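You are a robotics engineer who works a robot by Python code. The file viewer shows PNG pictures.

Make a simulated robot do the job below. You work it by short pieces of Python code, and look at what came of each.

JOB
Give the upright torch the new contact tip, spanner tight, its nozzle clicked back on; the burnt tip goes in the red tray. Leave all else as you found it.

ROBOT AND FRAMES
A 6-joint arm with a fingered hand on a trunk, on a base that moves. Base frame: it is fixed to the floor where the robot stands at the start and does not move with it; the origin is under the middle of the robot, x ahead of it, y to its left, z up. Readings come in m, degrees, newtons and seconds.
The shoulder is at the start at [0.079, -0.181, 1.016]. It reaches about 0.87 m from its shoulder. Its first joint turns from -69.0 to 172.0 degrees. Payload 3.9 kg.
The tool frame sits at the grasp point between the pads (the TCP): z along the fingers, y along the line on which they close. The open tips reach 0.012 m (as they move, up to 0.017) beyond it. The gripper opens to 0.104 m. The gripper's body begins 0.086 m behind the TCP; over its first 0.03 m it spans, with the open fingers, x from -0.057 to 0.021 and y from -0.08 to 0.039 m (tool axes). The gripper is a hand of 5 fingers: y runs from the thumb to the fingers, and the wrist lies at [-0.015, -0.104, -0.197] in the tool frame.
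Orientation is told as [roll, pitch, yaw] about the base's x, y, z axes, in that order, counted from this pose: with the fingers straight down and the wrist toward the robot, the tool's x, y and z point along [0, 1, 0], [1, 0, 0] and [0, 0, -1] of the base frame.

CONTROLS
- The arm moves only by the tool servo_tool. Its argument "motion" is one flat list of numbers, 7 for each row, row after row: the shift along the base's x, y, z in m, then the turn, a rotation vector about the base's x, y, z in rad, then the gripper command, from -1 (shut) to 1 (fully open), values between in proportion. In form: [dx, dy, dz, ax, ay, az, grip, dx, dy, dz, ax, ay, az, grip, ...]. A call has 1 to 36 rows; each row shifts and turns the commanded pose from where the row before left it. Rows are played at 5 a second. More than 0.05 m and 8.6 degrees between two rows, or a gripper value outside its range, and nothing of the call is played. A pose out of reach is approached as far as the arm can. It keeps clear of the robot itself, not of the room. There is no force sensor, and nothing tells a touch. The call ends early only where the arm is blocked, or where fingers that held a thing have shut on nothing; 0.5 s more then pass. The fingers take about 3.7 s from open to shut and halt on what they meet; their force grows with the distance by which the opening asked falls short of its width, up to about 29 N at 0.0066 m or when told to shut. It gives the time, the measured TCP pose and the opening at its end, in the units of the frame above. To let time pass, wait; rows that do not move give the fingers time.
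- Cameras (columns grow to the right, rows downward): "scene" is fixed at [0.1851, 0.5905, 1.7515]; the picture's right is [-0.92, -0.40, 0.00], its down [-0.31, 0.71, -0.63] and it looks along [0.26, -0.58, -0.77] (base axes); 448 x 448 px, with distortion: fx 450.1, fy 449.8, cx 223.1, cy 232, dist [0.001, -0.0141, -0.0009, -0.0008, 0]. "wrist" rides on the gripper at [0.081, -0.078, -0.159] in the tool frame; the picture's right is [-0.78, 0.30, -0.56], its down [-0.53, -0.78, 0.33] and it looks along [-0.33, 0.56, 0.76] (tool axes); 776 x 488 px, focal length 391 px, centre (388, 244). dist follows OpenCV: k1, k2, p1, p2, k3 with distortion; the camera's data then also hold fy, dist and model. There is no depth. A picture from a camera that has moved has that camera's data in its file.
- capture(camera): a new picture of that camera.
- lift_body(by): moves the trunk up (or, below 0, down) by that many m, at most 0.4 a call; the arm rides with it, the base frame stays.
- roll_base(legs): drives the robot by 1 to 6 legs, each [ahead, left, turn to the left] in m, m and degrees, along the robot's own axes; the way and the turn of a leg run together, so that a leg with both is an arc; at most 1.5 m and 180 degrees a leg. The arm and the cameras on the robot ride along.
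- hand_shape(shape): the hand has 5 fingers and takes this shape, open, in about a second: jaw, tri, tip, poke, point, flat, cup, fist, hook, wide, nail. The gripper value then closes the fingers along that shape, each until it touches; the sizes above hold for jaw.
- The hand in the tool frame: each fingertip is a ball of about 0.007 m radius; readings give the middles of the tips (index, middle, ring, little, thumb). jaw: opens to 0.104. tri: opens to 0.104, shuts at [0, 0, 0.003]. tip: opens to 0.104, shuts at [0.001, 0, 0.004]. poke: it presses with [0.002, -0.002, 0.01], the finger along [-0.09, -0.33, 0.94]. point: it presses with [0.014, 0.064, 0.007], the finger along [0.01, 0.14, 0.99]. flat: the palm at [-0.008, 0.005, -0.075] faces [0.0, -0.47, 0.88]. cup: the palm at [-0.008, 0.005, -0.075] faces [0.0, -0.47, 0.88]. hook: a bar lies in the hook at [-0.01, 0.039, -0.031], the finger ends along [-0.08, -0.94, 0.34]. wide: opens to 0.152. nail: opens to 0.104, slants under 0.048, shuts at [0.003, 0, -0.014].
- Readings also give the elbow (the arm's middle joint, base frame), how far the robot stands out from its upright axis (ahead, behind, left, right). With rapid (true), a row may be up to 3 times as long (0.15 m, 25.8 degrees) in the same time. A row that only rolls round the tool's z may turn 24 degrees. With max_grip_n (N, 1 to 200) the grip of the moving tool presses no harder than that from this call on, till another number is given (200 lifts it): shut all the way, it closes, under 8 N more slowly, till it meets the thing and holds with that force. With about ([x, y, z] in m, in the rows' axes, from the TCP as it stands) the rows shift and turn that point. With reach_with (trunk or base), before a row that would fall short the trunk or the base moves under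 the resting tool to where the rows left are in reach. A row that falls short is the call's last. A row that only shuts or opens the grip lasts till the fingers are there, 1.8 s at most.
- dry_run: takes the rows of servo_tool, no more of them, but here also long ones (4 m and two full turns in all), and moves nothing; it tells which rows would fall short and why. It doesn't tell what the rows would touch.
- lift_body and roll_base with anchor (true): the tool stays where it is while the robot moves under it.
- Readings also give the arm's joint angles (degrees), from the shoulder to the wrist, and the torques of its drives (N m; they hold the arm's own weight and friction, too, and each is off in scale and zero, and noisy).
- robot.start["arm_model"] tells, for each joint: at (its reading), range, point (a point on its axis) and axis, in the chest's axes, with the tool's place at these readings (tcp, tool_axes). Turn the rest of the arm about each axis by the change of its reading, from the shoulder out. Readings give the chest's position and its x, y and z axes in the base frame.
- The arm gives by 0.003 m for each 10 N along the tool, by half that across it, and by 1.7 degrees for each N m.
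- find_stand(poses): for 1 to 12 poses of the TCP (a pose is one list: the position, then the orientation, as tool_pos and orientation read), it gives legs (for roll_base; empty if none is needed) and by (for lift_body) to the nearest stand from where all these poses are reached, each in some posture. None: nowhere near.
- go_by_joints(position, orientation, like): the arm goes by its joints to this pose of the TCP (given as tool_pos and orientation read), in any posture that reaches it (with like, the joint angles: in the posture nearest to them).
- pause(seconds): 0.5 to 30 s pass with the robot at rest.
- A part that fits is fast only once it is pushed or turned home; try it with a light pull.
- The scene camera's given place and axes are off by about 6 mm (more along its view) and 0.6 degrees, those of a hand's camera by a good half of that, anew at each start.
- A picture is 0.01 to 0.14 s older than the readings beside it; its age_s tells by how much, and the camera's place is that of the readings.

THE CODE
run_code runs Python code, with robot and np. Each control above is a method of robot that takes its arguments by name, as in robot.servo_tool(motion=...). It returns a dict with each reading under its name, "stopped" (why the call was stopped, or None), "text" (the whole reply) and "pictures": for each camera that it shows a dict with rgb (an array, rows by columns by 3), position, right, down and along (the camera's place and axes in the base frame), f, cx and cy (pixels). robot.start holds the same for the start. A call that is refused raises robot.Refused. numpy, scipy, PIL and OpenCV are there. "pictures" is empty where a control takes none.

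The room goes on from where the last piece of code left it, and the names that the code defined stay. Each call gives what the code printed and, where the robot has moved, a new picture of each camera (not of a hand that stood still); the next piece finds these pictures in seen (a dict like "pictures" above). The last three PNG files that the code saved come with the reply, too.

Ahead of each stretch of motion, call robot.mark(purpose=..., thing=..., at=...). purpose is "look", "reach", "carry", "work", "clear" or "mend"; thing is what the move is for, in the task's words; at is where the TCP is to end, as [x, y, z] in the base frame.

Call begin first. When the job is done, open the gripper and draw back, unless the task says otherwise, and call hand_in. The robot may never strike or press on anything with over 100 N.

Request:
begin()

```text
The code runs in /workdir/runs/start0.
time: 0.0
tool_pos: [0.1868, -0.408, 1.1703]
orientation: [0.2, 0.0, 0.0]
width: 0.1036
shape: jaw
fingertips: [[0.0066, 0.0575, 0.0031], [-0.0106, 0.0587, 0.0044], [-0.0284, 0.0592, -0.0003], [-0.0435, 0.057, -0.0195], [0.001, -0.0589, 0.0017]]
joint angles: [84.9, 126.0, 0.0, 116.1, 134.9, -105.6, 21.6]
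joint torques: [-3.96, 4.06, -0.06, -3.11, -0.8, 0.73, 0.0]
elbow: [-0.0939, -0.4449, 1.1116]
trunk travel left (down, up): [-0.138, 0.319]
robot x, y, heading: [-0.0029, 0.0013, 0.0]
stands out: [0.284, 0.323, 0.293, 0.531]
chest position: [0.0402, -0.0041, 1.026]
chest axes: [[0.9651, 0.001, -0.262], [0.0, 1.0, 0.0036], [0.262, -0.0035, 0.9651]]
at 0 s; pictures: scene, wrist
```

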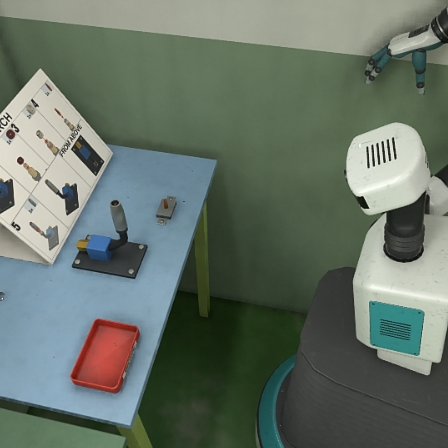

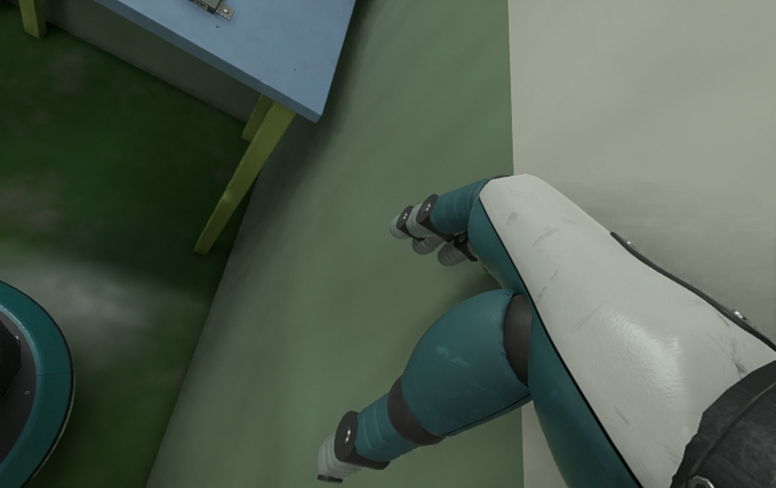

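```python
from PIL import Image
import cv2, json
s=robot.start
print(s.keys())
print(s['arm_model'])
for k,v in s['pictures'].items():
    print(k,{a:b for a,b in v.items() if a!='rgb'})
im=s['pictures']['scene']['rgb']
Image.fromarray(im[50:300,0:230]).resize((230*5,250*5),Image.LANCZOS).save('a.png')
Image.fromarray(im[180:448,0:230]).resize((230*5,268*5),Image.LANCZOS).save('b.png')
```

```text
dict_keys(['stopped', 'text', 'time', 'tool_pos', 'orientation', 'width', 'shape', 'fingertips', 'joint angles', 'joint torques', 'elbow', 'trunk travel left (down, up)', 'robot x, y, heading', 'stands out', 'chest position', 'chest axes', 'pictures', 'arm_model'])
{'at': [84.93, 125.96, 0.0, 116.15, 134.93, -105.59, 21.63], 'range': [[-66.0, 170.0], [-23.0, 147.0], [0.0, 0.0], [2.0, 144.0], [-164.0, 164.0], [-115.0, 115.0], [-172.0, 172.0]], 'point': [[0.0394, -0.1079, 0.0014], [0.0393, -0.1776, 0.0016], [-0.0188, -0.2579, 0.007], [-0.1519, -0.4451, 0.0494], [-0.1337, -0.4319, 0.1484], [-0.0503, -0.4152, 0.346], [-0.0069, -0.4154, 0.3123]], 'axis': [[-0.001, -1.0, 0.0035], [-0.0882, -0.0034, -0.9961], [0.0, 0.0, 0.0], [-0.8057, 0.5882, 0.0694], [0.3373, 0.3594, 0.8701], [0.2243, -0.9283, 0.2965], [0.79, -0.005, -0.6131]], 'slides': [False, False, False, False, False, False, False], 'tcp': [0.1021, -0.4014, 0.1829], 'tool_axes': [[0.0018, 1.0, -0.0058], [0.9651, -0.0003, 0.2619], [0.2619, -0.0061, -0.9651]]}
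scene {'position': array([0.1851, 0.5905, 1.7515]), 'right': array([-0.9151, -0.4033,  0.    ]), 'down': array([-0.312 ,  0.708 , -0.6336]), 'along': array([ 0.2555, -0.5798, -0.7737]), 'f': 450.1, 'cx': 223.1, 'cy': 232.0, 'fy': 449.8, 'dist': array([ 0.001 , -0.0141, -0.0009, -0.0008,  0.    ]), 'model': 'radial', 'age_s': 0.102}
wrist {'position': array([ 0.1094, -0.3286,  1.3301]), 'right': array([ 0.2963, -0.7771,  0.5553]), 'down': array([-0.778 , -0.5336, -0.3317]), 'along': array([ 0.5541, -0.3337, -0.7627]), 'f': 391.0, 'cx': 388.0, 'cy': 244.0, 'age_s': 0.101}
at 0 s; pictures: a.png, b.png
```

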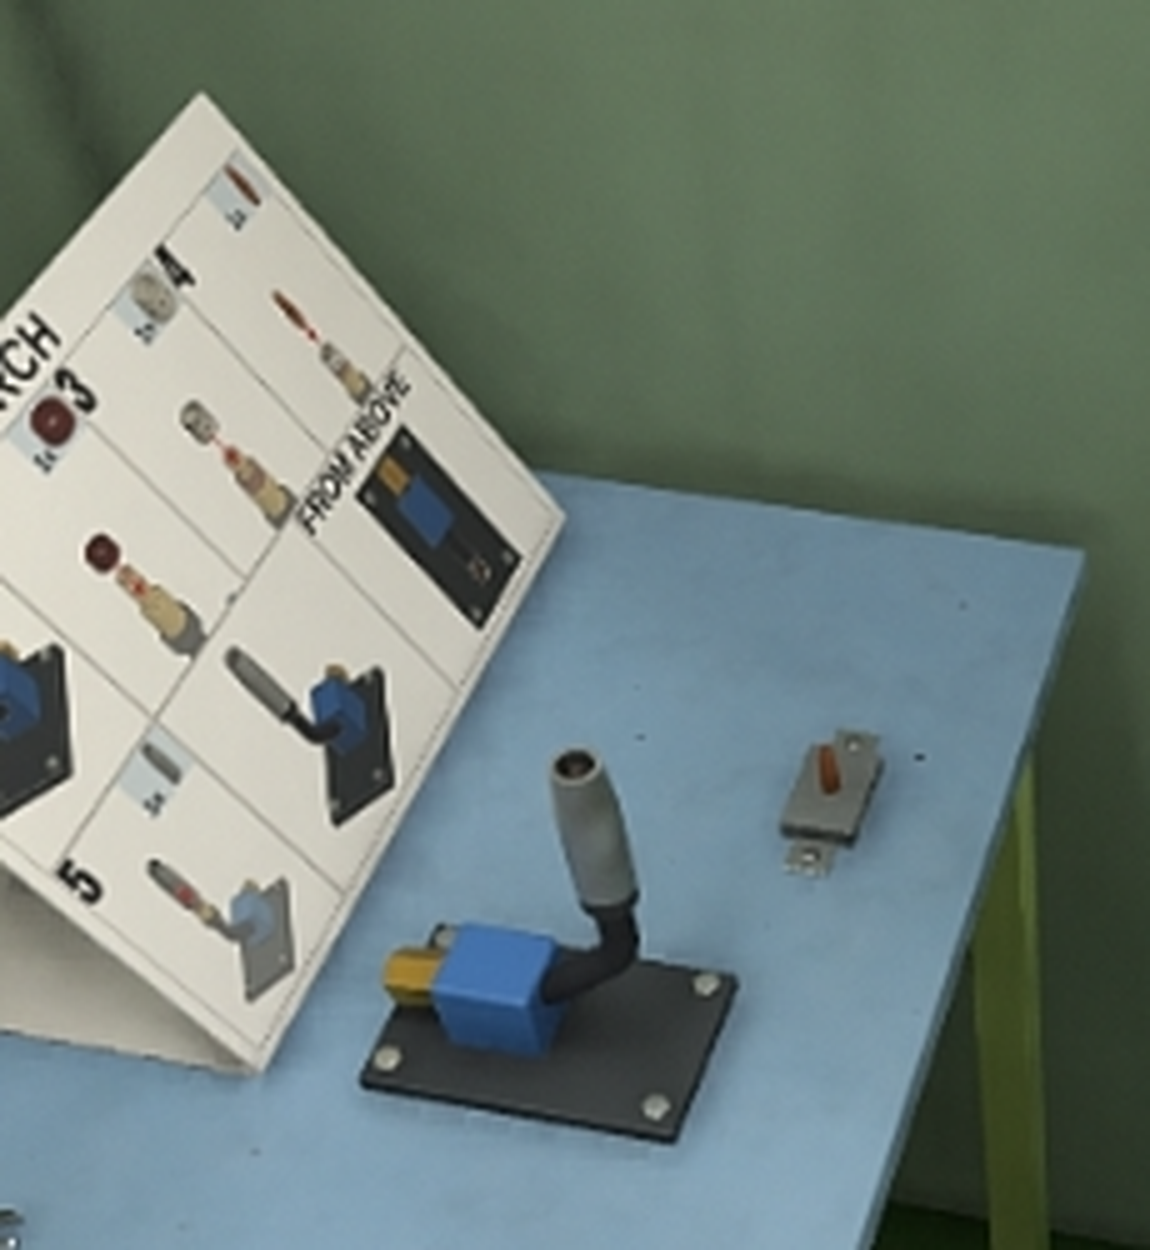

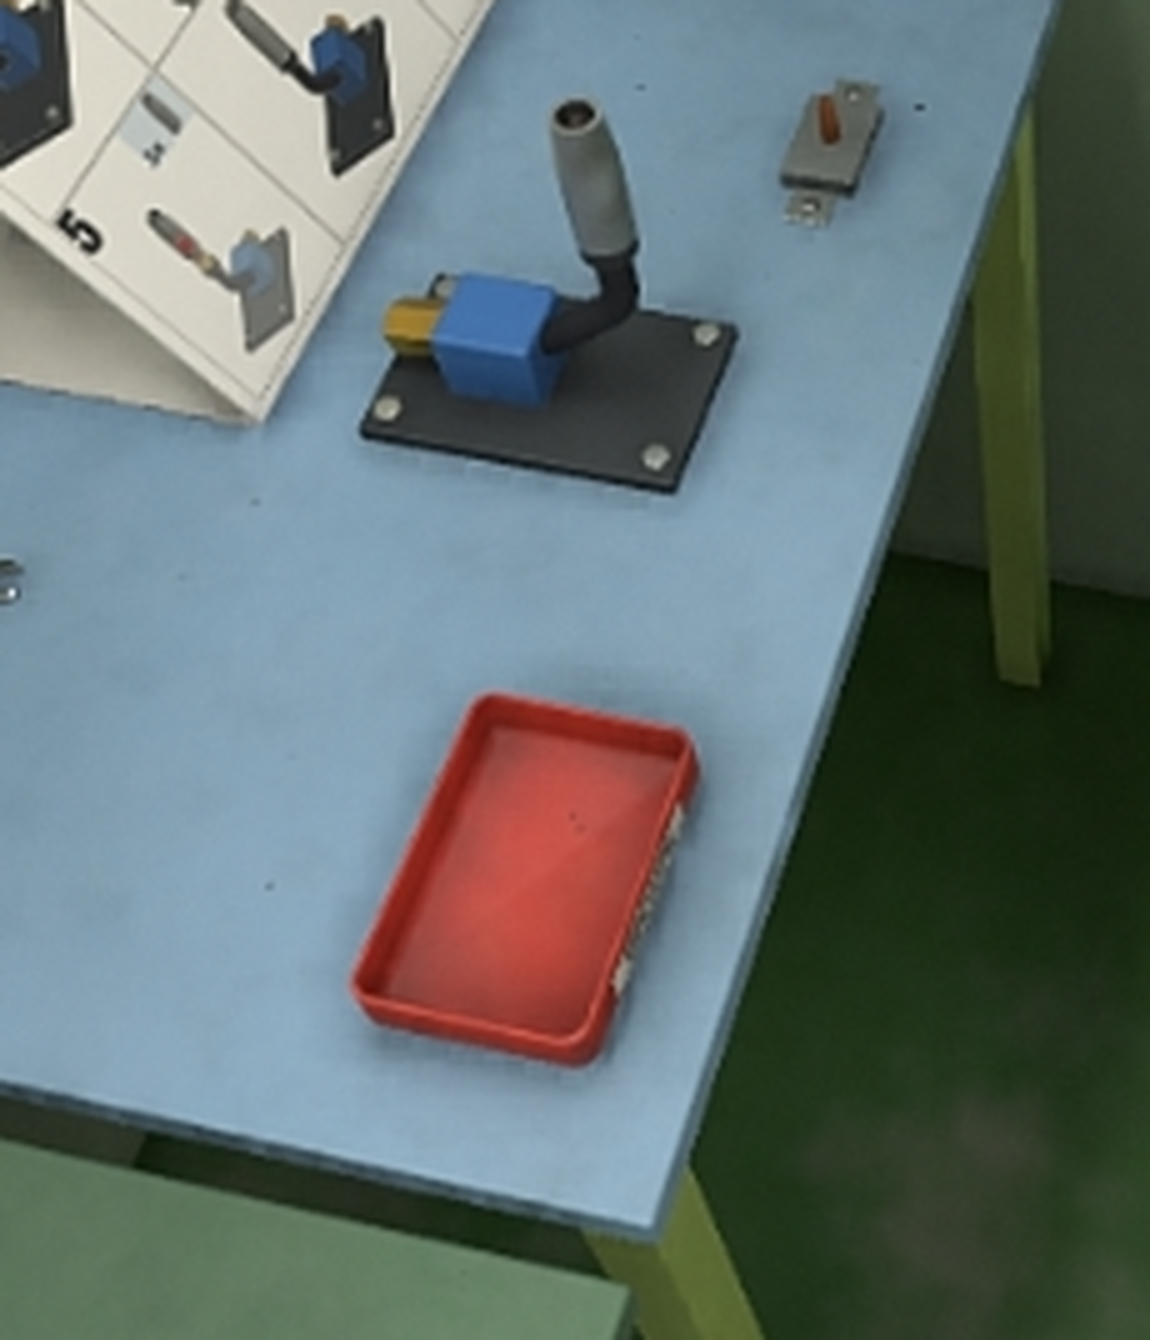

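```python
from scipy.spatial.transform import Rotation as Rot
np.set_printoptions(precision=4,suppress=True,linewidth=150)
def ray(c,u,v):
    fy=c.get('fy',c['f'])
    x=(u-c['cx'])/c['f']; y=(v-c['cy'])/fy
    if c.get('dist') is not None:
        K=np.array([[c['f'],0,c['cx']],[0,fy,c['cy']],[0,0,1]])
        x,y=cv2.undistortPoints(np.array([[[u,v]]],float),K,np.array(c['dist']))[0,0]
    d=np.array(c['along'])+x*np.array(c['right'])+y*np.array(c['down'])
    return np.array(c['position']),d/np.linalg.norm(d)
def proj(c,P):
    P=np.array(P,float)-c['position']
    z=P@c['along']; x=P@c['right']/z; y=P@c['down']/z
    if c.get('dist') is not None:
        k1,k2,p1,p2,k3=c['dist']; r2=x*x+y*y; g=1+k1*r2+k2*r2*r2
        x,y=x*g+2*p1*x*y+p2*(r2+2*x*x), y*g+p1*(r2+2*y*y)+2*p2*x*y
    return np.stack([c['cx']+c['f']*x,c['cy']+c.get('fy',c['f'])*y],-1)
def onz(c,u,v,z):
    o,d=ray(c,u,v); return o+d*(z-o[2])/d[2]
def tri(*obs):
    A=np.zeros((3,3));b=np.zeros(3);R=[]
    for c,u,v in obs:
        o,d=ray(c,u,v);M=np.eye(3)-np.outer(d,d);A+=M;b+=M@o;R.append((o,M))
    p=np.linalg.solve(A,b); return p,[round(float(np.linalg.norm(M@(p-o))),4) for o,M in R]
def crop(c,u0,v0,u1,v1,k,name,grid=None,pts=None,gamma=None):
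    im=c['rgb'] if isinstance(c,dict) else c
    u0=max(0,int(u0));v0=max(0,int(v0));u1=min(im.shape[1],int(u1));v1=min(im.shape[0],int(v1))
    a=np.array(Image.fromarray(im[v0:v1,u0:u1]).resize(((u1-u0)*k,(v1-v0)*k),Image.BICUBIC))
    if gamma: a=(255*(a/255.)**gamma).astype(np.uint8)
    if grid:
        for u in range((u0//grid+1)*grid,u1,grid):
            x=int((u-u0+.5)*k); cv2.line(a,(x,0),(x,10),(255,255,0),1); cv2.putText(a,str(u),(x-12,22),0,.4,(255,255,0),1)
        for v in range((v0//grid+1)*grid,v1,grid):
            y=int((v-v0+.5)*k); cv2.line(a,(0,y),(10,y),(255,255,0),1); cv2.putText(a,str(v),(12,y+4),0,.4,(255,255,0),1)
    if pts is not None:
        for p in np.array(pts).reshape(-1,2):
            cv2.circle(a,(int(round((p[0]-u0+.5)*k)),int(round((p[1]-v0+.5)*k))),1,(255,0,255),-1)
    Image.fromarray(a).save(name)
S0=s['pictures']['scene'];W0=s['pictures']['wrist']
print(tri((S0,216.5,160),(W0,321,115)))
print(tri((S0,170.5,198),(W0,226,12)))
crop(W0,170,0,370,140,5,'a.png',grid=10)
```

```text
(array([ 0.6182, -0.3459,  0.8326]), [0.0027, 0.0027])
(array([ 0.665 , -0.1415,  0.8404]), [0.0044, 0.0044])
at 0 s; pictures: a.png
```

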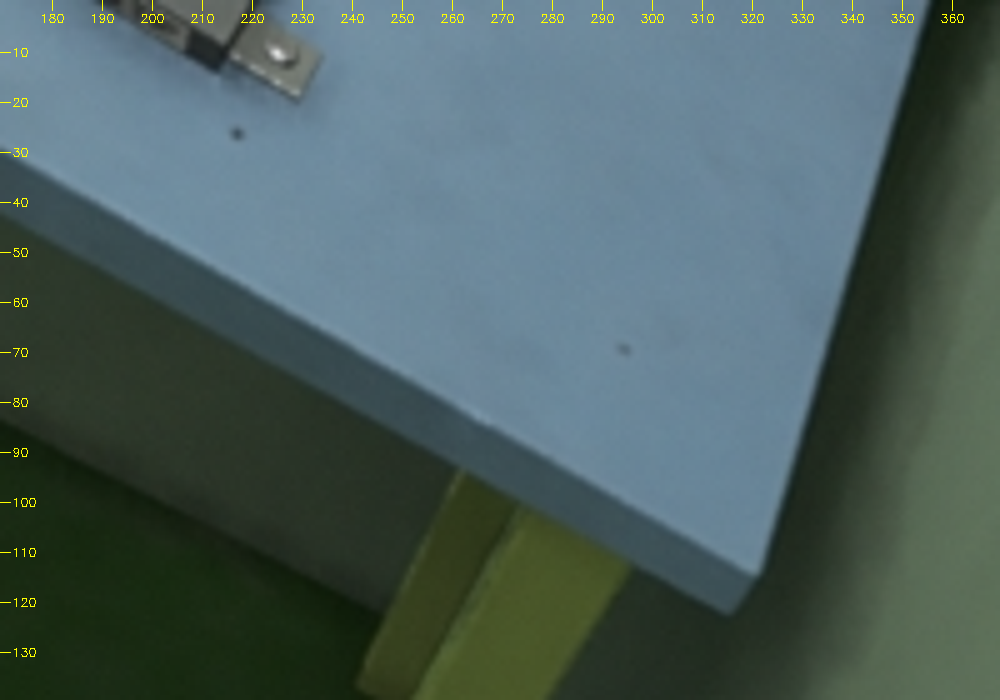

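```python
print(tri((S0,183.5,201),(W0,217,26)), tri((S0,192.2,170.5),(W0,294.4,69.3)))
zt=0.835
for n,(u,v) in dict(corner=(216.5,160),corner2=(130.5,425),tl=(0,396),holder=(165.5,208),plate1=(72,266),plate2=(134.5,277.5),plate3=(147,245),tray1=(96,324),tray2=(139,334),tray3=(118,393),tray4=(73,384),span=(2,296),board1=(52,264),board2=(113,153),green=(126,437)).items():
    print(n,onz(S0,u,v,zt))
for z in [.93,.95,.97,.99,1.01]:
    print(z,onz(S0,114.7,202.5,z),onz(S0,121.5,229,z-.075))
print(onz(S0,190,292,0),onz(S0,300,315,0), onz(S0,203,316,0))
crop(S0,0,270,40,320,16,'a.png',grid=10)
```

```text
(array([ 0.6279, -0.1474,  0.8393]), [0.0038, 0.0038]) (array([ 0.662 , -0.2697,  0.8371]), [0.0034, 0.0034])
corner [ 0.6197 -0.3462  0.835 ]
corner2 [0.4565 0.4217 0.835 ]
tl [0.728  0.4802 0.835 ]
holder [ 0.6672 -0.1105  0.835 ]
plate1 [0.7862 0.1545 0.835 ]
plate2 [0.627  0.1214 0.835 ]
plate3 [0.6493 0.0221 0.835 ]
tray1 [0.6416 0.2648 0.835 ]
tray2 [0.5404 0.247  0.835 ]
tray3 [0.5124 0.3781 0.835 ]
tray4 [0.6073 0.3996 0.835 ]
span [0.8856 0.2926 0.835 ]
board1 [0.8353 0.1695 0.835 ]
board2 [ 0.9236 -0.247   0.835 ]
green [0.4528 0.4443 0.835 ]
0.93 [ 0.7418 -0.0031  0.93  ] [0.7257 0.0156 0.855 ]
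0.95 [0.7282 0.0113 0.95  ] [0.7136 0.0284 0.875 ]
0.97 [0.7147 0.0258 0.97  ] [0.7016 0.0412 0.895 ]
0.99 [0.7011 0.0402 0.99  ] [0.6895 0.054  0.915 ]
1.01 [0.6876 0.0547 1.01  ] [0.6775 0.0669 0.935 ]
[ 0.7589 -0.3395  0.    ] [ 0.2665 -0.4281  0.    ] [ 0.6525 -0.2528  0.    ]
at 0 s; pictures: a.png
```

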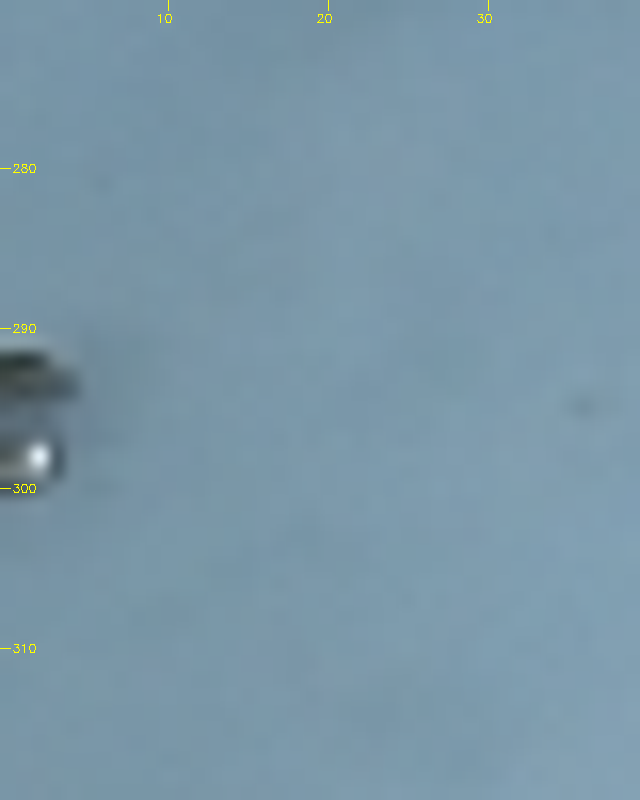

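```python
for uv in [(147,487),(200,330),(240,232),(202,252),(35,37),(246,138),(100,30),(240,120)]:
    print(uv,onz(W0,*uv,0))
print(tri((S0,203,316),(W0,202,252)))
# wall colour border line
def plane(c,a,b):
    o,d1=ray(c,*a);o,d2=ray(c,*b);n=np.cross(d1,d2);n/=np.linalg.norm(n);return n,n@o
n1,d1=plane(S0,(0,16),(360,56)); n2,d2=plane(W0,(508,0),(523,487))
dr=np.cross(n1,n2);dr/=np.linalg.norm(dr);print(dr)
for x in [-.1,.3,.7]:
    print(np.linalg.solve([n1,n2,[1,0,0]],[d1,d2,x]))
crop(S0,0,0,448,448,3,'a.png',grid=20,gamma=.6)
crop(W0,0,0,776,488,2,'b.png',grid=40,gamma=.6)
```

```text
(147, 487) [-0.0043 -0.5176  0.    ]
(200, 330) [ 0.3995 -0.422   0.    ]
(240, 232) [ 0.753  -0.3606  0.    ]
(202, 252) [ 0.6206 -0.2964  0.    ]
(35, 37) [0.963  0.4662 0.    ]
(246, 138) [ 1.1094 -0.1869 -0.    ]
(100, 30) [1.1325 0.3843 0.    ]
(240, 120) [ 1.1651 -0.1298  0.    ]
(array([ 0.6685, -0.296 , -0.0976]), [0.01, 0.01])
[0.9722 0.2334 0.0202]
[-0.1    -0.5763  1.1677]
[ 0.3    -0.4802  1.176 ]
[ 0.7    -0.3842  1.1844]
at 0 s; pictures: a.png, b.png
```

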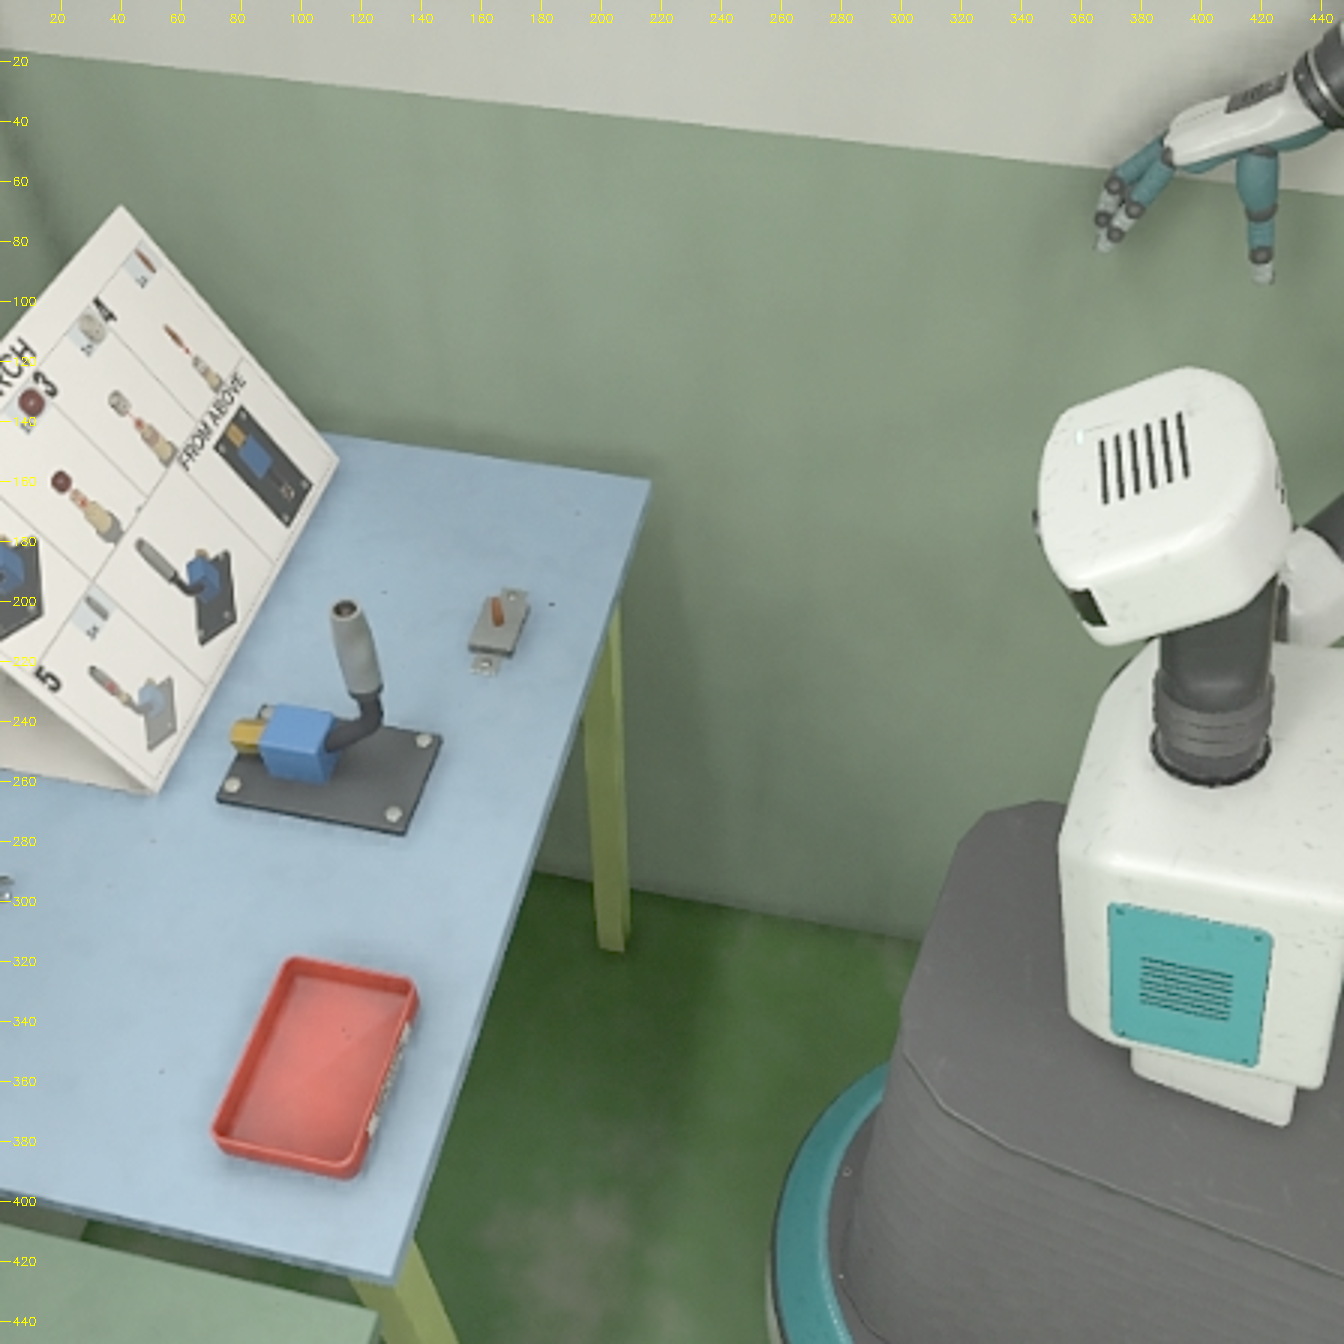

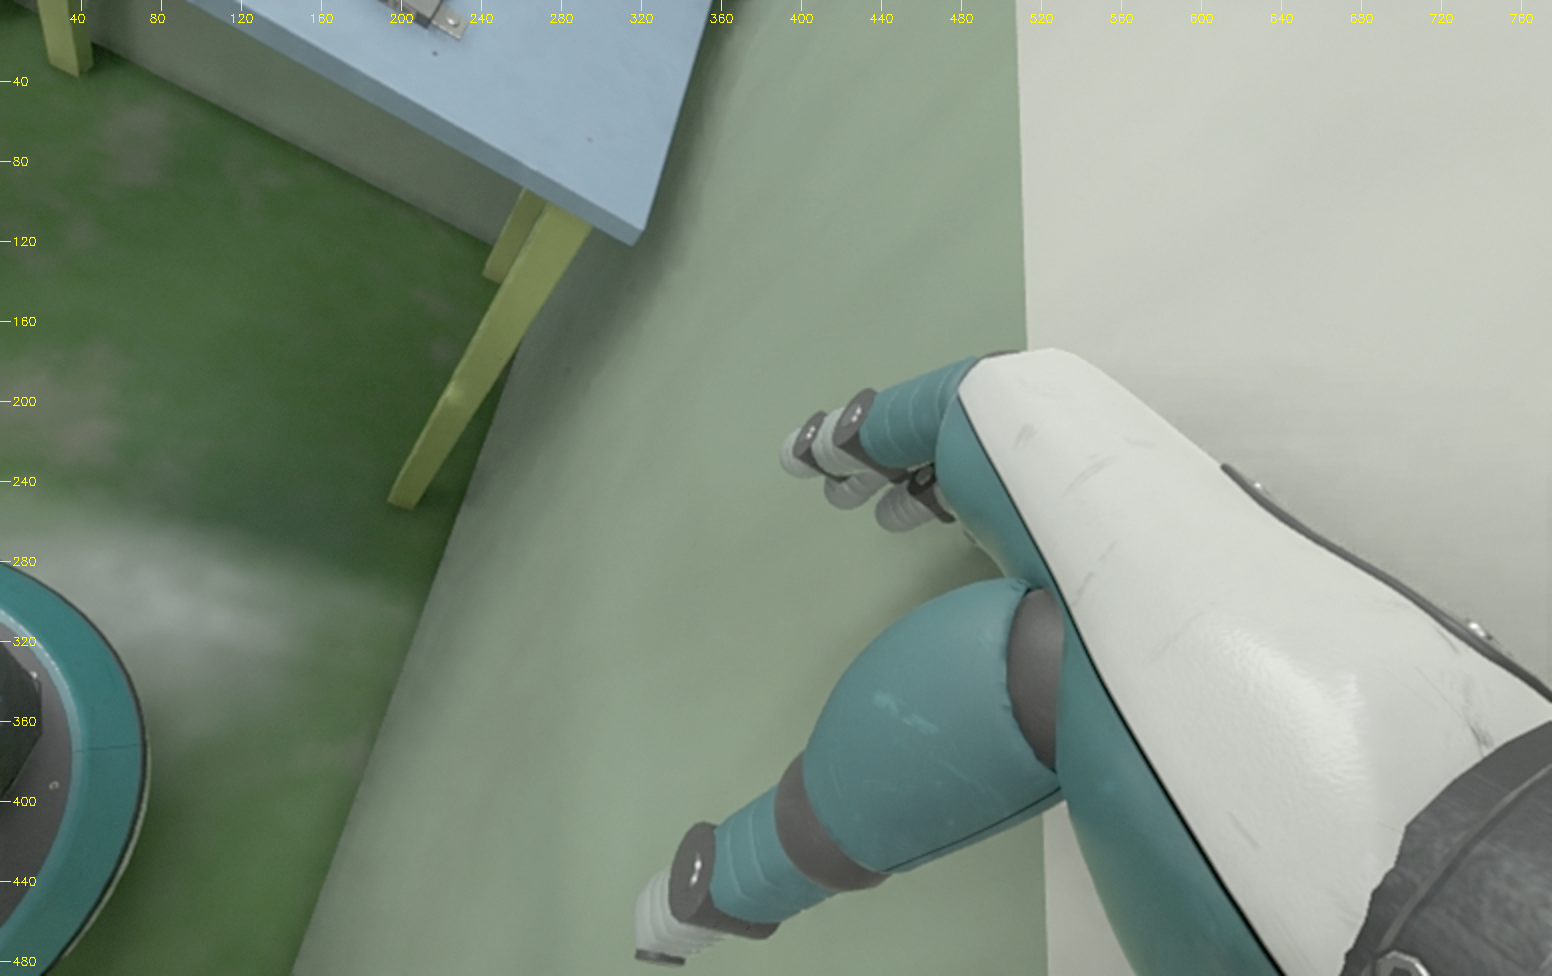

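```python
from scipy.optimize import least_squares
AM=s['arm_model']
AT=np.array(AM['at']);PT=np.array(AM['point']);AX=np.array(AM['axis']);RG=np.array(AM['range'])
RT0=np.array(AM['tool_axes']).T;TCP0=np.array(AM['tcp'])
RD=np.array([[0,1,0],[1,0,0],[0,0,-1.]]).T
def o2R(o): return Rot.from_euler('xyz',o,degrees=True).as_matrix()@RD
def R2o(R): return Rot.from_matrix(R@RD.T).as_euler('xyz',degrees=True)
def rod(a,t):
    a=np.array(a,float)/np.linalg.norm(a);K=np.array([[0,-a[2],a[1]],[a[2],0,-a[0]],[-a[1],a[0],0]]);return np.eye(3)+np.sin(t)*K+(1-np.cos(t))*K@K
def Rz(d): return rod([0,0,1],np.radians(d))
def fk(q,ch):
    R=np.eye(3);t=np.zeros(3);P=[]
    for i in range(7):
        P.append(R@PT[i]+t)
        if i==2: continue
        Ri=rod(AX[i],np.radians(q[i]-AT[i]))
        t=R@(PT[i]-Ri@PT[i])+t;R=R@Ri
    cp,cR=ch
    return cp+cR@(R@TCP0+t),cR@R@RT0,np.array([cp+cR@p for p in P])
def chest(r): return np.array(r['chest position']),np.array(r['chest axes']).T
IDX=[0,1,3,4,5,6]
def ik(p,R,ch,q0,bounds=True):
    def f(x):
        q=np.zeros(7);q[IDX]=x
        a,b,_=fk(q,ch)
        return np.r_[(a-p)*5,Rot.from_matrix(b@R.T).as_rotvec()]
    x0=np.clip(np.array(q0,float)[IDX],RG[IDX,0]+.01,RG[IDX,1]-.01)
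    r=least_squares(f,x0,bounds=(RG[IDX,0],RG[IDX,1]),x_scale=50,max_nfev=40)
    q=np.zeros(7);q[IDX]=r.x
    return q,np.linalg.norm(r.fun)
def allik(p,R,ch):
    out=[]
    for a in [(60,60,80),(120,100,80),(20,30,80),(140,30,60),(0,100,80)]:
        for w in [(0,50,0),(120,-70,0),(-120,-70,0),(0,-50,0),(60,60,-120),(-60,60,120),(120,60,120),(-120,60,-120)]:
            q,e=ik(p,R,ch,[a[0],a[1],0,a[2],*w])
            if e<1e-3 and not any(np.abs(q-o).max()<2 for o in out): out.append(q)
    return out
E1=np.array([np.cos(np.radians(12)),np.sin(np.radians(12)),0]);E2=np.array([-E1[1],E1[0],0]);EZ=np.array([0,0,1.])
def ab(p): return np.array([p@E1,p@E2,p[2]])
print(fk(AT,chest(s)))
ch0=chest(s)
def chest_at(a,b,h,up=0,pitch=15.2):
    p=a*E1+b*E2
    return p+Rz(h)@np.array([0.043,-0.005,1.026+up]), Rz(h)@rod([0,1,0],np.radians(pitch))
import time
t=time.time()
for up in [0,.25]:
  ch=chest_at(.18,.1,12,up)
  for yaw in [-90,-45,0,45,90,135]:
    for q in allik(np.array([.69,.05,.97]),o2R([0,0,yaw]),ch):
        print(up,yaw,q.round(0),ab(fk(q,ch)[2][3]))
print(time.time()-t)
print(robot.find_stand(poses=[[.69,.05,.97,0,0,y] for y in (-30,12,60,100)]+[[.95,.3,.84,0,0,40]]))
```

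```text
(array([ 0.1867, -0.406 ,  1.1743]), array([[ 0.0002,  1.    , -0.0001],
       [ 1.    , -0.0003, -0.0025],
       [-0.0025, -0.0001, -1.0001]]), array([[ 0.0786, -0.112 ,  1.0166],
       [ 0.0785, -0.1817,  1.0166],
       [ 0.0239, -0.262 ,  1.0368],
       [-0.0935, -0.4495,  1.1119],
       [-0.05  , -0.4367,  1.2027],
       [ 0.0823, -0.4206,  1.3716],
       [ 0.1154, -0.4206,  1.3277]]))
0 45 [  5. 144.   0. 114. -18.  27. 145.] [ 0.3396 -0.2776  1.2747]
0 90 [ -6. 147.   0. 102.   8.  55.  84.] [ 0.3894 -0.2634  1.2649]
0.25 -45 [  31.   -6.    0.  128.  140.  115. -149.] [ 0.3821 -0.0491  0.9596]
0.25 0 [ 29. -17.   0. 124. -23. -99.  -1.] [0.368  0.015  0.9682]
0.25 45 [  31.   34.    0.  112. -129.   87.  164.] [ 0.3639 -0.2684  1.0116]
0.25 45 [  30.    8.    0.  127.   28. -107.  -16.] [ 0.3745 -0.1298  0.9585]
0.25 90 [  41.   28.    0.   92. -114.  104.  117.] [ 0.415  -0.2395  1.018 ]
0.25 90 [  39.   18.    0.  114.   63. -115.  -44.] [ 0.4152 -0.1886  0.9925]
0.25 90 [-37. 146.   0. 111.  37.  27.  41.] [ 0.4966 -0.2648  1.4153]
14.981987953186035
{'stopped': None, 'text': 'legs: [[0.15, 0.15, 0.0], [0.0, 0.0, 30.0]]\nby: -0.1', 'legs': [[0.15, 0.15, 0.0], [0.0, 0.0, 30.0]], 'by': -0.1, 'pictures': {}}
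at 0 s; pictures: scene, wrist
```

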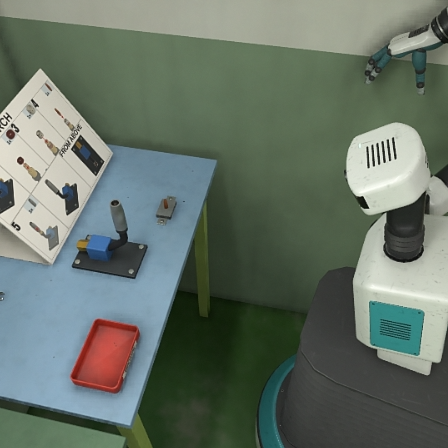

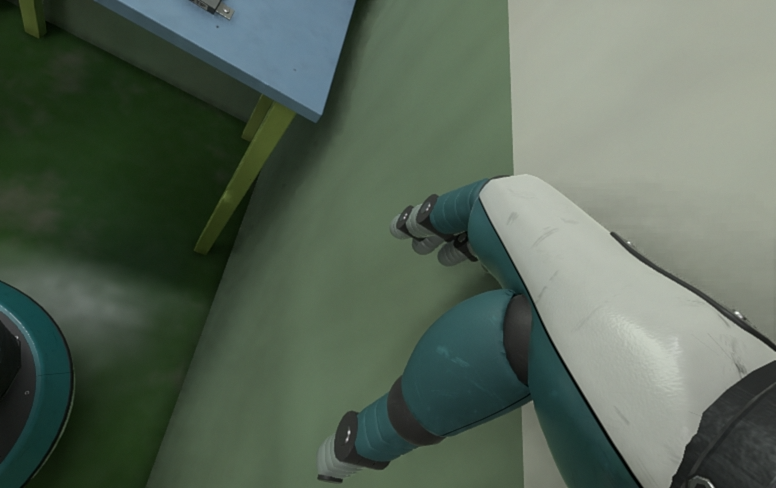

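```python
AXn=np.array([a/np.linalg.norm(a) if np.linalg.norm(a)>0 else a for a in AX])
KS=[np.array([[0,-a[2],a[1]],[a[2],0,-a[0]],[-a[1],a[0],0]]) for a in AXn]
def bfk(Q):
    N=len(Q);R=np.tile(np.eye(3),(N,1,1));t=np.zeros((N,3));P=[];A=[]
    for i in IDX:
        P.append(R@PT[i]+t);A.append(R@AXn[i])
        th=np.radians(Q[:,i]-AT[i])[:,None,None]
        Ri=np.eye(3)+np.sin(th)*KS[i]+(1-np.cos(th))*(KS[i]@KS[i])
        t=np.einsum('nij,nj->ni',R,PT[i]-Ri@PT[i])+t;R=R@Ri
    return R@TCP0+t,R@RT0,np.stack(P,1),np.stack(A,1)
def bik(p,R,Q,it=40,margin=0):
    # p,R in chest frame, batched
    Q=Q.copy().astype(float)
    for k in range(it):
        a,b,P,A=bfk(Q)
        e=np.concatenate([(p-a)*4,Rot.from_matrix(R@b.transpose(0,2,1)).as_rotvec()],1)
        J=np.concatenate([np.cross(A,a[:,None]-P)*4,A],2).transpose(0,2,1)
        lam=1e-4+0.05*np.minimum(1,(e**2).sum(1))[:,None,None]
        d=np.linalg.solve(J.transpose(0,2,1)@J+lam*np.eye(6),(J.transpose(0,2,1)@e[:,:,None]))[:,:,0]
        d=d/np.maximum(1,np.abs(d).max(1,keepdims=True)/.5)
        Q[:,IDX]=np.clip(Q[:,IDX]+np.degrees(d),RG[IDX,0]+margin,RG[IDX,1]-margin)
        if np.abs(e).max()<2e-4: break
    return Q,np.linalg.norm(e,axis=1)
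SEEDS=np.array([[a[0],a[1],0,a[2],*w] for a in [(60,50,80),(100,120,70),(40,10,80),(0,130,80)] for w in [(0,50,100),(0,50,-100),(120,-70,0),(-120,-70,0),(0,-70,0),(120,70,-120),(-120,70,120)]],float)
def sols(poses,ch,margin=2):
    cp,cR=ch;n=len(SEEDS)
    p=np.repeat(np.array([cR.T@(np.array(a)-cp) for a,b in poses]),n,0);R=np.repeat(np.array([cR.T@b for a,b in poses]),n,0)
    Q,e=bik(p,R,np.tile(SEEDS,(len(poses),1)),margin=margin)
    out=[]
    for i in range(len(poses)):
        o=[]
        for q,ee in zip(Q[i*n:(i+1)*n],e[i*n:(i+1)*n]):
            if ee<2e-3 and not any(np.abs(q-x).max()<3 for x in o): o.append(q)
        out.append(o)
    return out
def cls(q): return ('U' if q[1]>90 else 'D') if q[5]>0 else ('u' if q[1]>90 else 'd')
yaws=list(range(-120,211,15))
t=time.time()
print(' '*14,' '.join('%4d'%y for y in yaws))
for up in [-.12,0,.1,.2,.31]:
  for a in [-.05,.05,.15,.22]:
    ch=chest_at(a,.1,12,up)
    o=sols([([.69,.05,.97],o2R([0,0,y])) for y in yaws],ch)
    print('%5.2f %5.2f   '%(up,a),' '.join('%4s'%(''.join(sorted(set(cls(q) for q in x))) or '.') for x in o))
print(time.time()-t)
```

```text
-120 -105  -90  -75  -60  -45  -30  -15    0   15   30   45   60   75   90  105  120  135  150  165  180  195  210
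-0.12 -0.05       .    .    .    .    .    .   Dd    d    d    d    d    d    .    .    .    .    .    .    .    .    .    .    .
-0.12  0.05       .    .    .    .    .    .    .    .    .    .    .    .    .    .    .    .    .    .    .    .    .    .    .
-0.12  0.15       .    .    .    .    .    .    .    .    .    .    .    .    .    .    .    .    .    .    .    .    .    .    .
-0.12  0.22       .    .    .    .    .    .    .    .    .    .    .    .    .    .    .    .    .    .    .    .    .    .    .
 0.00 -0.05       .    .    .    .   Dd   Dd   Dd    d    d    d   Dd   Dd   Dd    .    .    .    .    .    .    .    .    .    .
 0.00  0.05       .    .    .    .    .    .    .    .    .    .    .    .    .    .    .    .    .    .    .    .    .    .    .
 0.00  0.15       .    .    .    .    .    .    .    .    .    .    .    .    .    .    .    .    .    .    .    .    .    .    .
 0.00  0.22       .    .    .    .    .    .    .    .    .    .    .    U    U    U    U    .    .    .    .    .    .    .    .
 0.10 -0.05       .    .    .    D   Dd   Dd   Dd    d    d    d   Dd   Dd   Dd   Dd    .    .    .    .    .    .    .    .    .
 0.10  0.05       .    .    .    .    .    d    d    d    d    d    D    D    D    D    .    .    .    .    .    .    .    .    .
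 0.10  0.15       .    .    .    .    .    .    .    .    .    .    .   DU   DU    U    .    .    .    .    .    .    .    .    .
 0.10  0.22       .    .    .    .    .    .    .    .    .    .    D   Uu   DU   DU    U    U    .    .    .    .    .    .    .
 0.20 -0.05       .    .    .    D   Dd   Dd   Dd    d    d    d   Dd   Dd   Dd   Dd    .    .    .    .    .    .    .    .    .
 0.20  0.05       .    .    .    d    d   Dd   Dd    d    d    d   Dd   Dd   Dd   Dd    D    D    .    .    .    .    .    .    .
 0.20  0.15       .    .    .    .    .    .    .    d    d   Dd    d   Dd   Dd    D    D    .    .    .    .    .    .    .    .
 0.20  0.22       .    .    .    .    .    .    .    .    .   Du   Du    u DUdu  DUd   DU    U    .    .    .    .    .    .    .
 0.31 -0.05       .    .    .    .   Dd   Dd   Dd    d    d    d   Dd   Dd   Dd    .    .    .    .    .    .    .    .    .    .
 0.31  0.05       d    d    d   Dd   Dd   Dd   Dd    d    d    d   Dd   Dd   Dd   Dd   Dd   Dd   Dd    .    .    .    .    .    .
 0.31  0.15       .    .    .    .    D    D    D    d    d    d    d   Dd   Dd   Dd   Dd    D    .    .    .    .    .    .    .
 0.31  0.22       .    .    .    .    D    D    D    .    d   Dd   du  Ddu   Dd   Dd   Dd    D    .    .    .    .    .    .    .
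3.97786283493042
at 0 s; pictures: none, as the robot has not moved
```

```python
def track(poses,ch,q0,margin=2):
    cp,cR=ch;q=np.array(q0,float)[None];out=[]
    for a,b in poses:
        q2,e=bik((cR.T@(np.array(a)-cp))[None],(cR.T@b)[None],q,it=25,margin=margin)
        out.append((q2[0],e[0]));q=q2
    return out
def yawrange(chs,P,yaw0=10,fam=(50,10,0,80,0,-70,0),step=5,margin=2,pre=np.eye(3),off=np.zeros(3)):
    N=len(chs);cp=np.array([c[0] for c in chs]);cR=np.array([c[1] for c in chs])
    def go(y,Q,it):
        R=Rz(y)@pre@RD
        return bik(np.einsum('nji,nj->ni',cR,np.array(P)-R@off-cp),cR.transpose(0,2,1)@R,Q,it=it,margin=margin)
    Q0,e0=go(yaw0,np.tile(np.array(fam,float),(N,1)),60)
    res=np.full((N,2),float(yaw0))
    for k,sg in enumerate([-1,1]):
        Q=Q0.copy();ok=e0<2e-3
        for i in range(1,int(200/step)):
            y=yaw0+sg*i*step
            Q2,e=go(y,Q,12);ok&=(e<2e-3)&(np.abs(Q2-Q).max(1)<4*step);Q=Q2
            res[ok,k]=y
            if not ok.any():break
    return res,Q0
for pitch in [0,15]:
 for up in [.22,.3]:
  for h in [-10,12,35]:
    As=[0,.04,.08,.12,.16];Bs=[0.05,.15,.25]
    chs=[chest_at(a,b,h,up,pitch) for b in Bs for a in As]
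    r,_=yawrange(chs,[.69,.05,.97])
    for i,b in enumerate(Bs): print(pitch,up,h,b,' | '.join('%4d %4d'%tuple(x) for x in r[i*5:i*5+5]))
```

```text
0 0.22 -10 0.05   10   10 |   10   10 |   10   10 |   10   10 |   10   10
0 0.22 -10 0.15   10   10 |   10   10 |   10   10 |   10   10 |   10   10
0 0.22 -10 0.25  -35   45 |  -25   65 |  -15   85 |  -10   80 |  -10   60
0 0.22 12 0.05  -90  110 |  -15   95 |    0   80 |   10   10 |   10   10
0 0.22 12 0.15 -100  100 |  -85   95 |  -75   85 |  -70   85 |  -70   90
0 0.22 12 0.25 -100   80 | -100  100 |  -80   90 |  -70   90 |  -60   95
0 0.22 35 0.05  -55  110 |  -40  115 |  -25  120 |  -10   25 |   10   10
0 0.22 35 0.15  -55  110 |   10   10 |   10   10 |   10   10 |   10   10
0 0.22 35 0.25   10   10 |   10   10 |   10   10 |   10   10 |   10   10
0 0.3 -10 0.05   10   10 |   10   10 |   10   10 |   10   10 |   10   10
0 0.3 -10 0.15   10   10 |   10   10 |   10   10 |   10   10 |   10   10
0 0.3 -10 0.25  -45   35 |  -35   60 |  -25   80 |  -20  100 |  -15   90
0 0.3 12 0.05  -80  100 |  -30  125 |   -5  105 |    5   95 |   10   10
0 0.3 12 0.15  -90   90 | -115  115 |  -95  105 |  -90  100 |  -85  100
0 0.3 12 0.25  -90   70 | -110   95 | -105  120 |  -90  100 |  -85  100
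0 0.3 35 0.05  -80  125 |  -65  125 |  -60  130 |  -50  135 |  -50   35
0 0.3 35 0.15  -85  125 |  -65  120 |   10   10 |   10   10 |   10   10
0 0.3 35 0.25 -125   95 |   10   10 |   10   10 |   10   10 |   10   10
15 0.22 -10 0.05   10   10 |   10   10 |   10   10 |   10   10 |   10   10
15 0.22 -10 0.15   10   10 |   10   10 |   10   10 |   10   10 |   10   10
15 0.22 -10 0.25  -35   45 |  -25   65 |  -15   85 |  -10   75 |  -10   60
15 0.22 12 0.05  -90  110 |  -15   90 |    0   75 |   10   10 |   10   10
15 0.22 12 0.15 -100  100 |  -85   90 |  -75   85 |  -70   85 |  -65   90
15 0.22 12 0.25 -100   80 |  -95  100 |  -80   85 |  -65   90 |  -55   95
15 0.22 35 0.05  -50  110 |  -35  115 |  -20  120 |   -5   20 |   10   10
15 0.22 35 0.15  -50  105 |   10   10 |   10   10 |   10   10 |   10   10
15 0.22 35 0.25   10   10 |   10   10 |   10   10 |   10   10 |   10   10
15 0.3 -10 0.05   10   10 |   10   10 |   10   10 |   10   10 |   10   10
15 0.3 -10 0.15   10   10 |   10   10 |   10   10 |   10   10 |   10   10
15 0.3 -10 0.25  -50   35 |  -35   60 |  -25   80 |  -20  100 |  -15   85
15 0.3 12 0.05  -85  100 |  -30  125 |   -5  100 |   10   90 |   10   10
15 0.3 12 0.15  -90   90 | -115  115 |  -95  100 |  -85   95 |  -85  100
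15 0.3 12 0.25  -90   75 | -115   95 | -100  105 |  -90  100 |  -80  100
15 0.3 35 0.05  -75  120 |  -65  120 |  -55  125 |  -50  135 |  -45   30
15 0.3 35 0.15  -80  125 |  -65  120 |   10   10 |   10   10 |   10   10
15 0.3 35 0.25 -125   95 |   10   10 |   10   10 |   10   10 |   10   10
at 0 s; pictures: none, as the robot has not moved
```

```python
LAST=s
def keep(r,show=True):
    global LAST
    LAST=r
    if show: print('stopped:',r['stopped'],'| t',r['time'],'pos',r['tool_pos'],'ori',r['orientation'],'w',r['width'],'q',r['joint angles'])
    return r
robot.mark(purpose='reach',thing='nozzle of the upright torch',at=[.69,.05,1.05])
r=keep(robot.roll_base(legs=[[0.04,0.174,12]]));print(r['text'])
if not r['stopped']:
    r=keep(robot.lift_body(by=0.30));print(r['text'])
```

```text
stopped: None | t 1.9 pos [0.2905, -0.1835, 1.1719] ori [0.0, 0.0, 12.1] w 0.1036 q [84.9, 126.0, 0.0, 116.2, 134.9, -105.6, 21.7]
time: 1.9
tool_pos: [0.2905, -0.1835, 1.1719]
orientation: [0.0, 0.0, 12.1]
width: 0.1036
shape: jaw
fingertips: [[0.0066, 0.0575, 0.0031], [-0.0106, 0.0587, 0.0044], [-0.0284, 0.0592, -0.0003], [-0.0435, 0.057, -0.0195], [0.001, -0.0589, 0.0017]]
joint angles: [84.9, 126.0, 0.0, 116.2, 134.9, -105.6, 21.7]
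joint torques: [-3.49, 3.78, -0.13, -3.55, -0.9, 0.64, 0.04]
elbow: [0.0227, -0.2817, 1.1124]
trunk travel left (down, up): [-0.138, 0.319]
robot x, y, heading: [0.0215, 0.1736, 12.2]
stands out: [0.284, 0.304, 0.294, 0.53]
chest position: [0.0618, 0.1826, 1.0253]
chest axes: [[0.9434, 0.2036, -0.2619], [-0.2102, 0.9776, 0.0027], [0.2566, 0.0525, 0.9651]]
stopped: None | t 6.2 pos [0.2879, -0.1852, 1.4695] ori [-0.1, -0.1, 12.1] w 0.1036 q [64.2, 117.1, 0.0, 120.0, 126.0, -101.2, 26.8]
time: 6.2
tool_pos: [0.2879, -0.1852, 1.4695]
orientation: [-0.1, -0.1, 12.1]
width: 0.1036
shape: jaw
fingertips: [[0.0066, 0.0575, 0.0031], [-0.0106, 0.0587, 0.0044], [-0.0284, 0.0592, -0.0003], [-0.0435, 0.057, -0.0195], [0.001, -0.0589, 0.0017]]
joint angles: [64.2, 117.1, 0.0, 120.0, 126.0, -101.2, 26.8]
joint torques: [-1.68, 5.99, -0.04, -3.51, -0.87, 0.77, -0.02]
elbow: [0.0112, -0.3125, 1.4277]
trunk travel left (down, up): [-0.438, 0.019]
robot x, y, heading: [0.0215, 0.1735, 12.2]
stands out: [0.284, 0.304, 0.294, 0.559]
chest position: [-0.0092, 0.1656, 1.3344]
chest axes: [[0.9777, 0.2101, 0.0], [-0.2101, 0.9777, 0.0036], [0.0008, -0.0035, 1.0]]
at 6 s; pictures: scene, wrist
```

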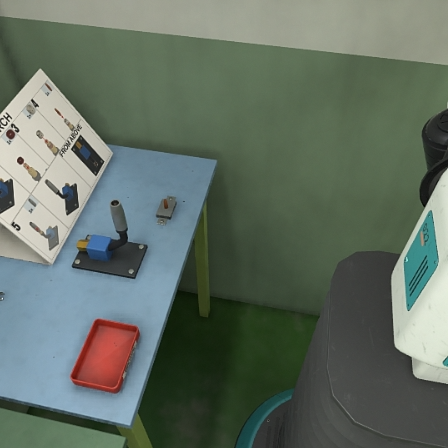

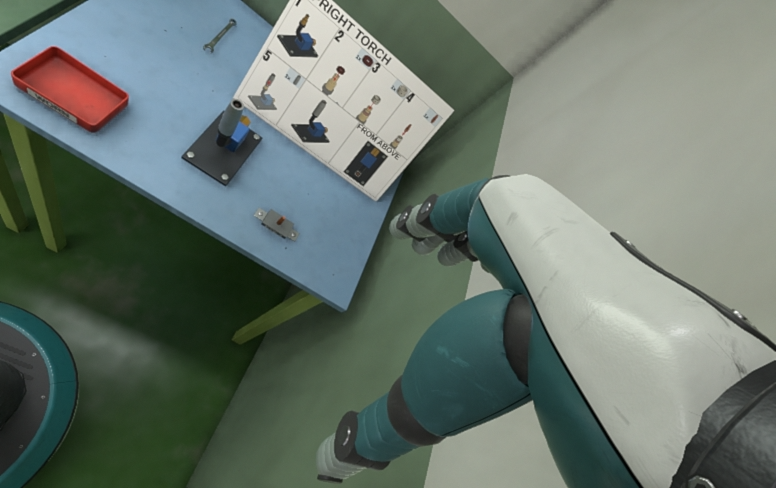

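```python
W1=seen['wrist'];S1=seen['scene']
crop(W1,170,0,330,200,6,'a.png',grid=10)
crop(W1,230,0,460,250,5,'b.png',grid=10)
crop(W1,0,30,140,140,7,'c.png',grid=10)
```

```text
at 6 s; pictures: a.png, b.png, c.png
```

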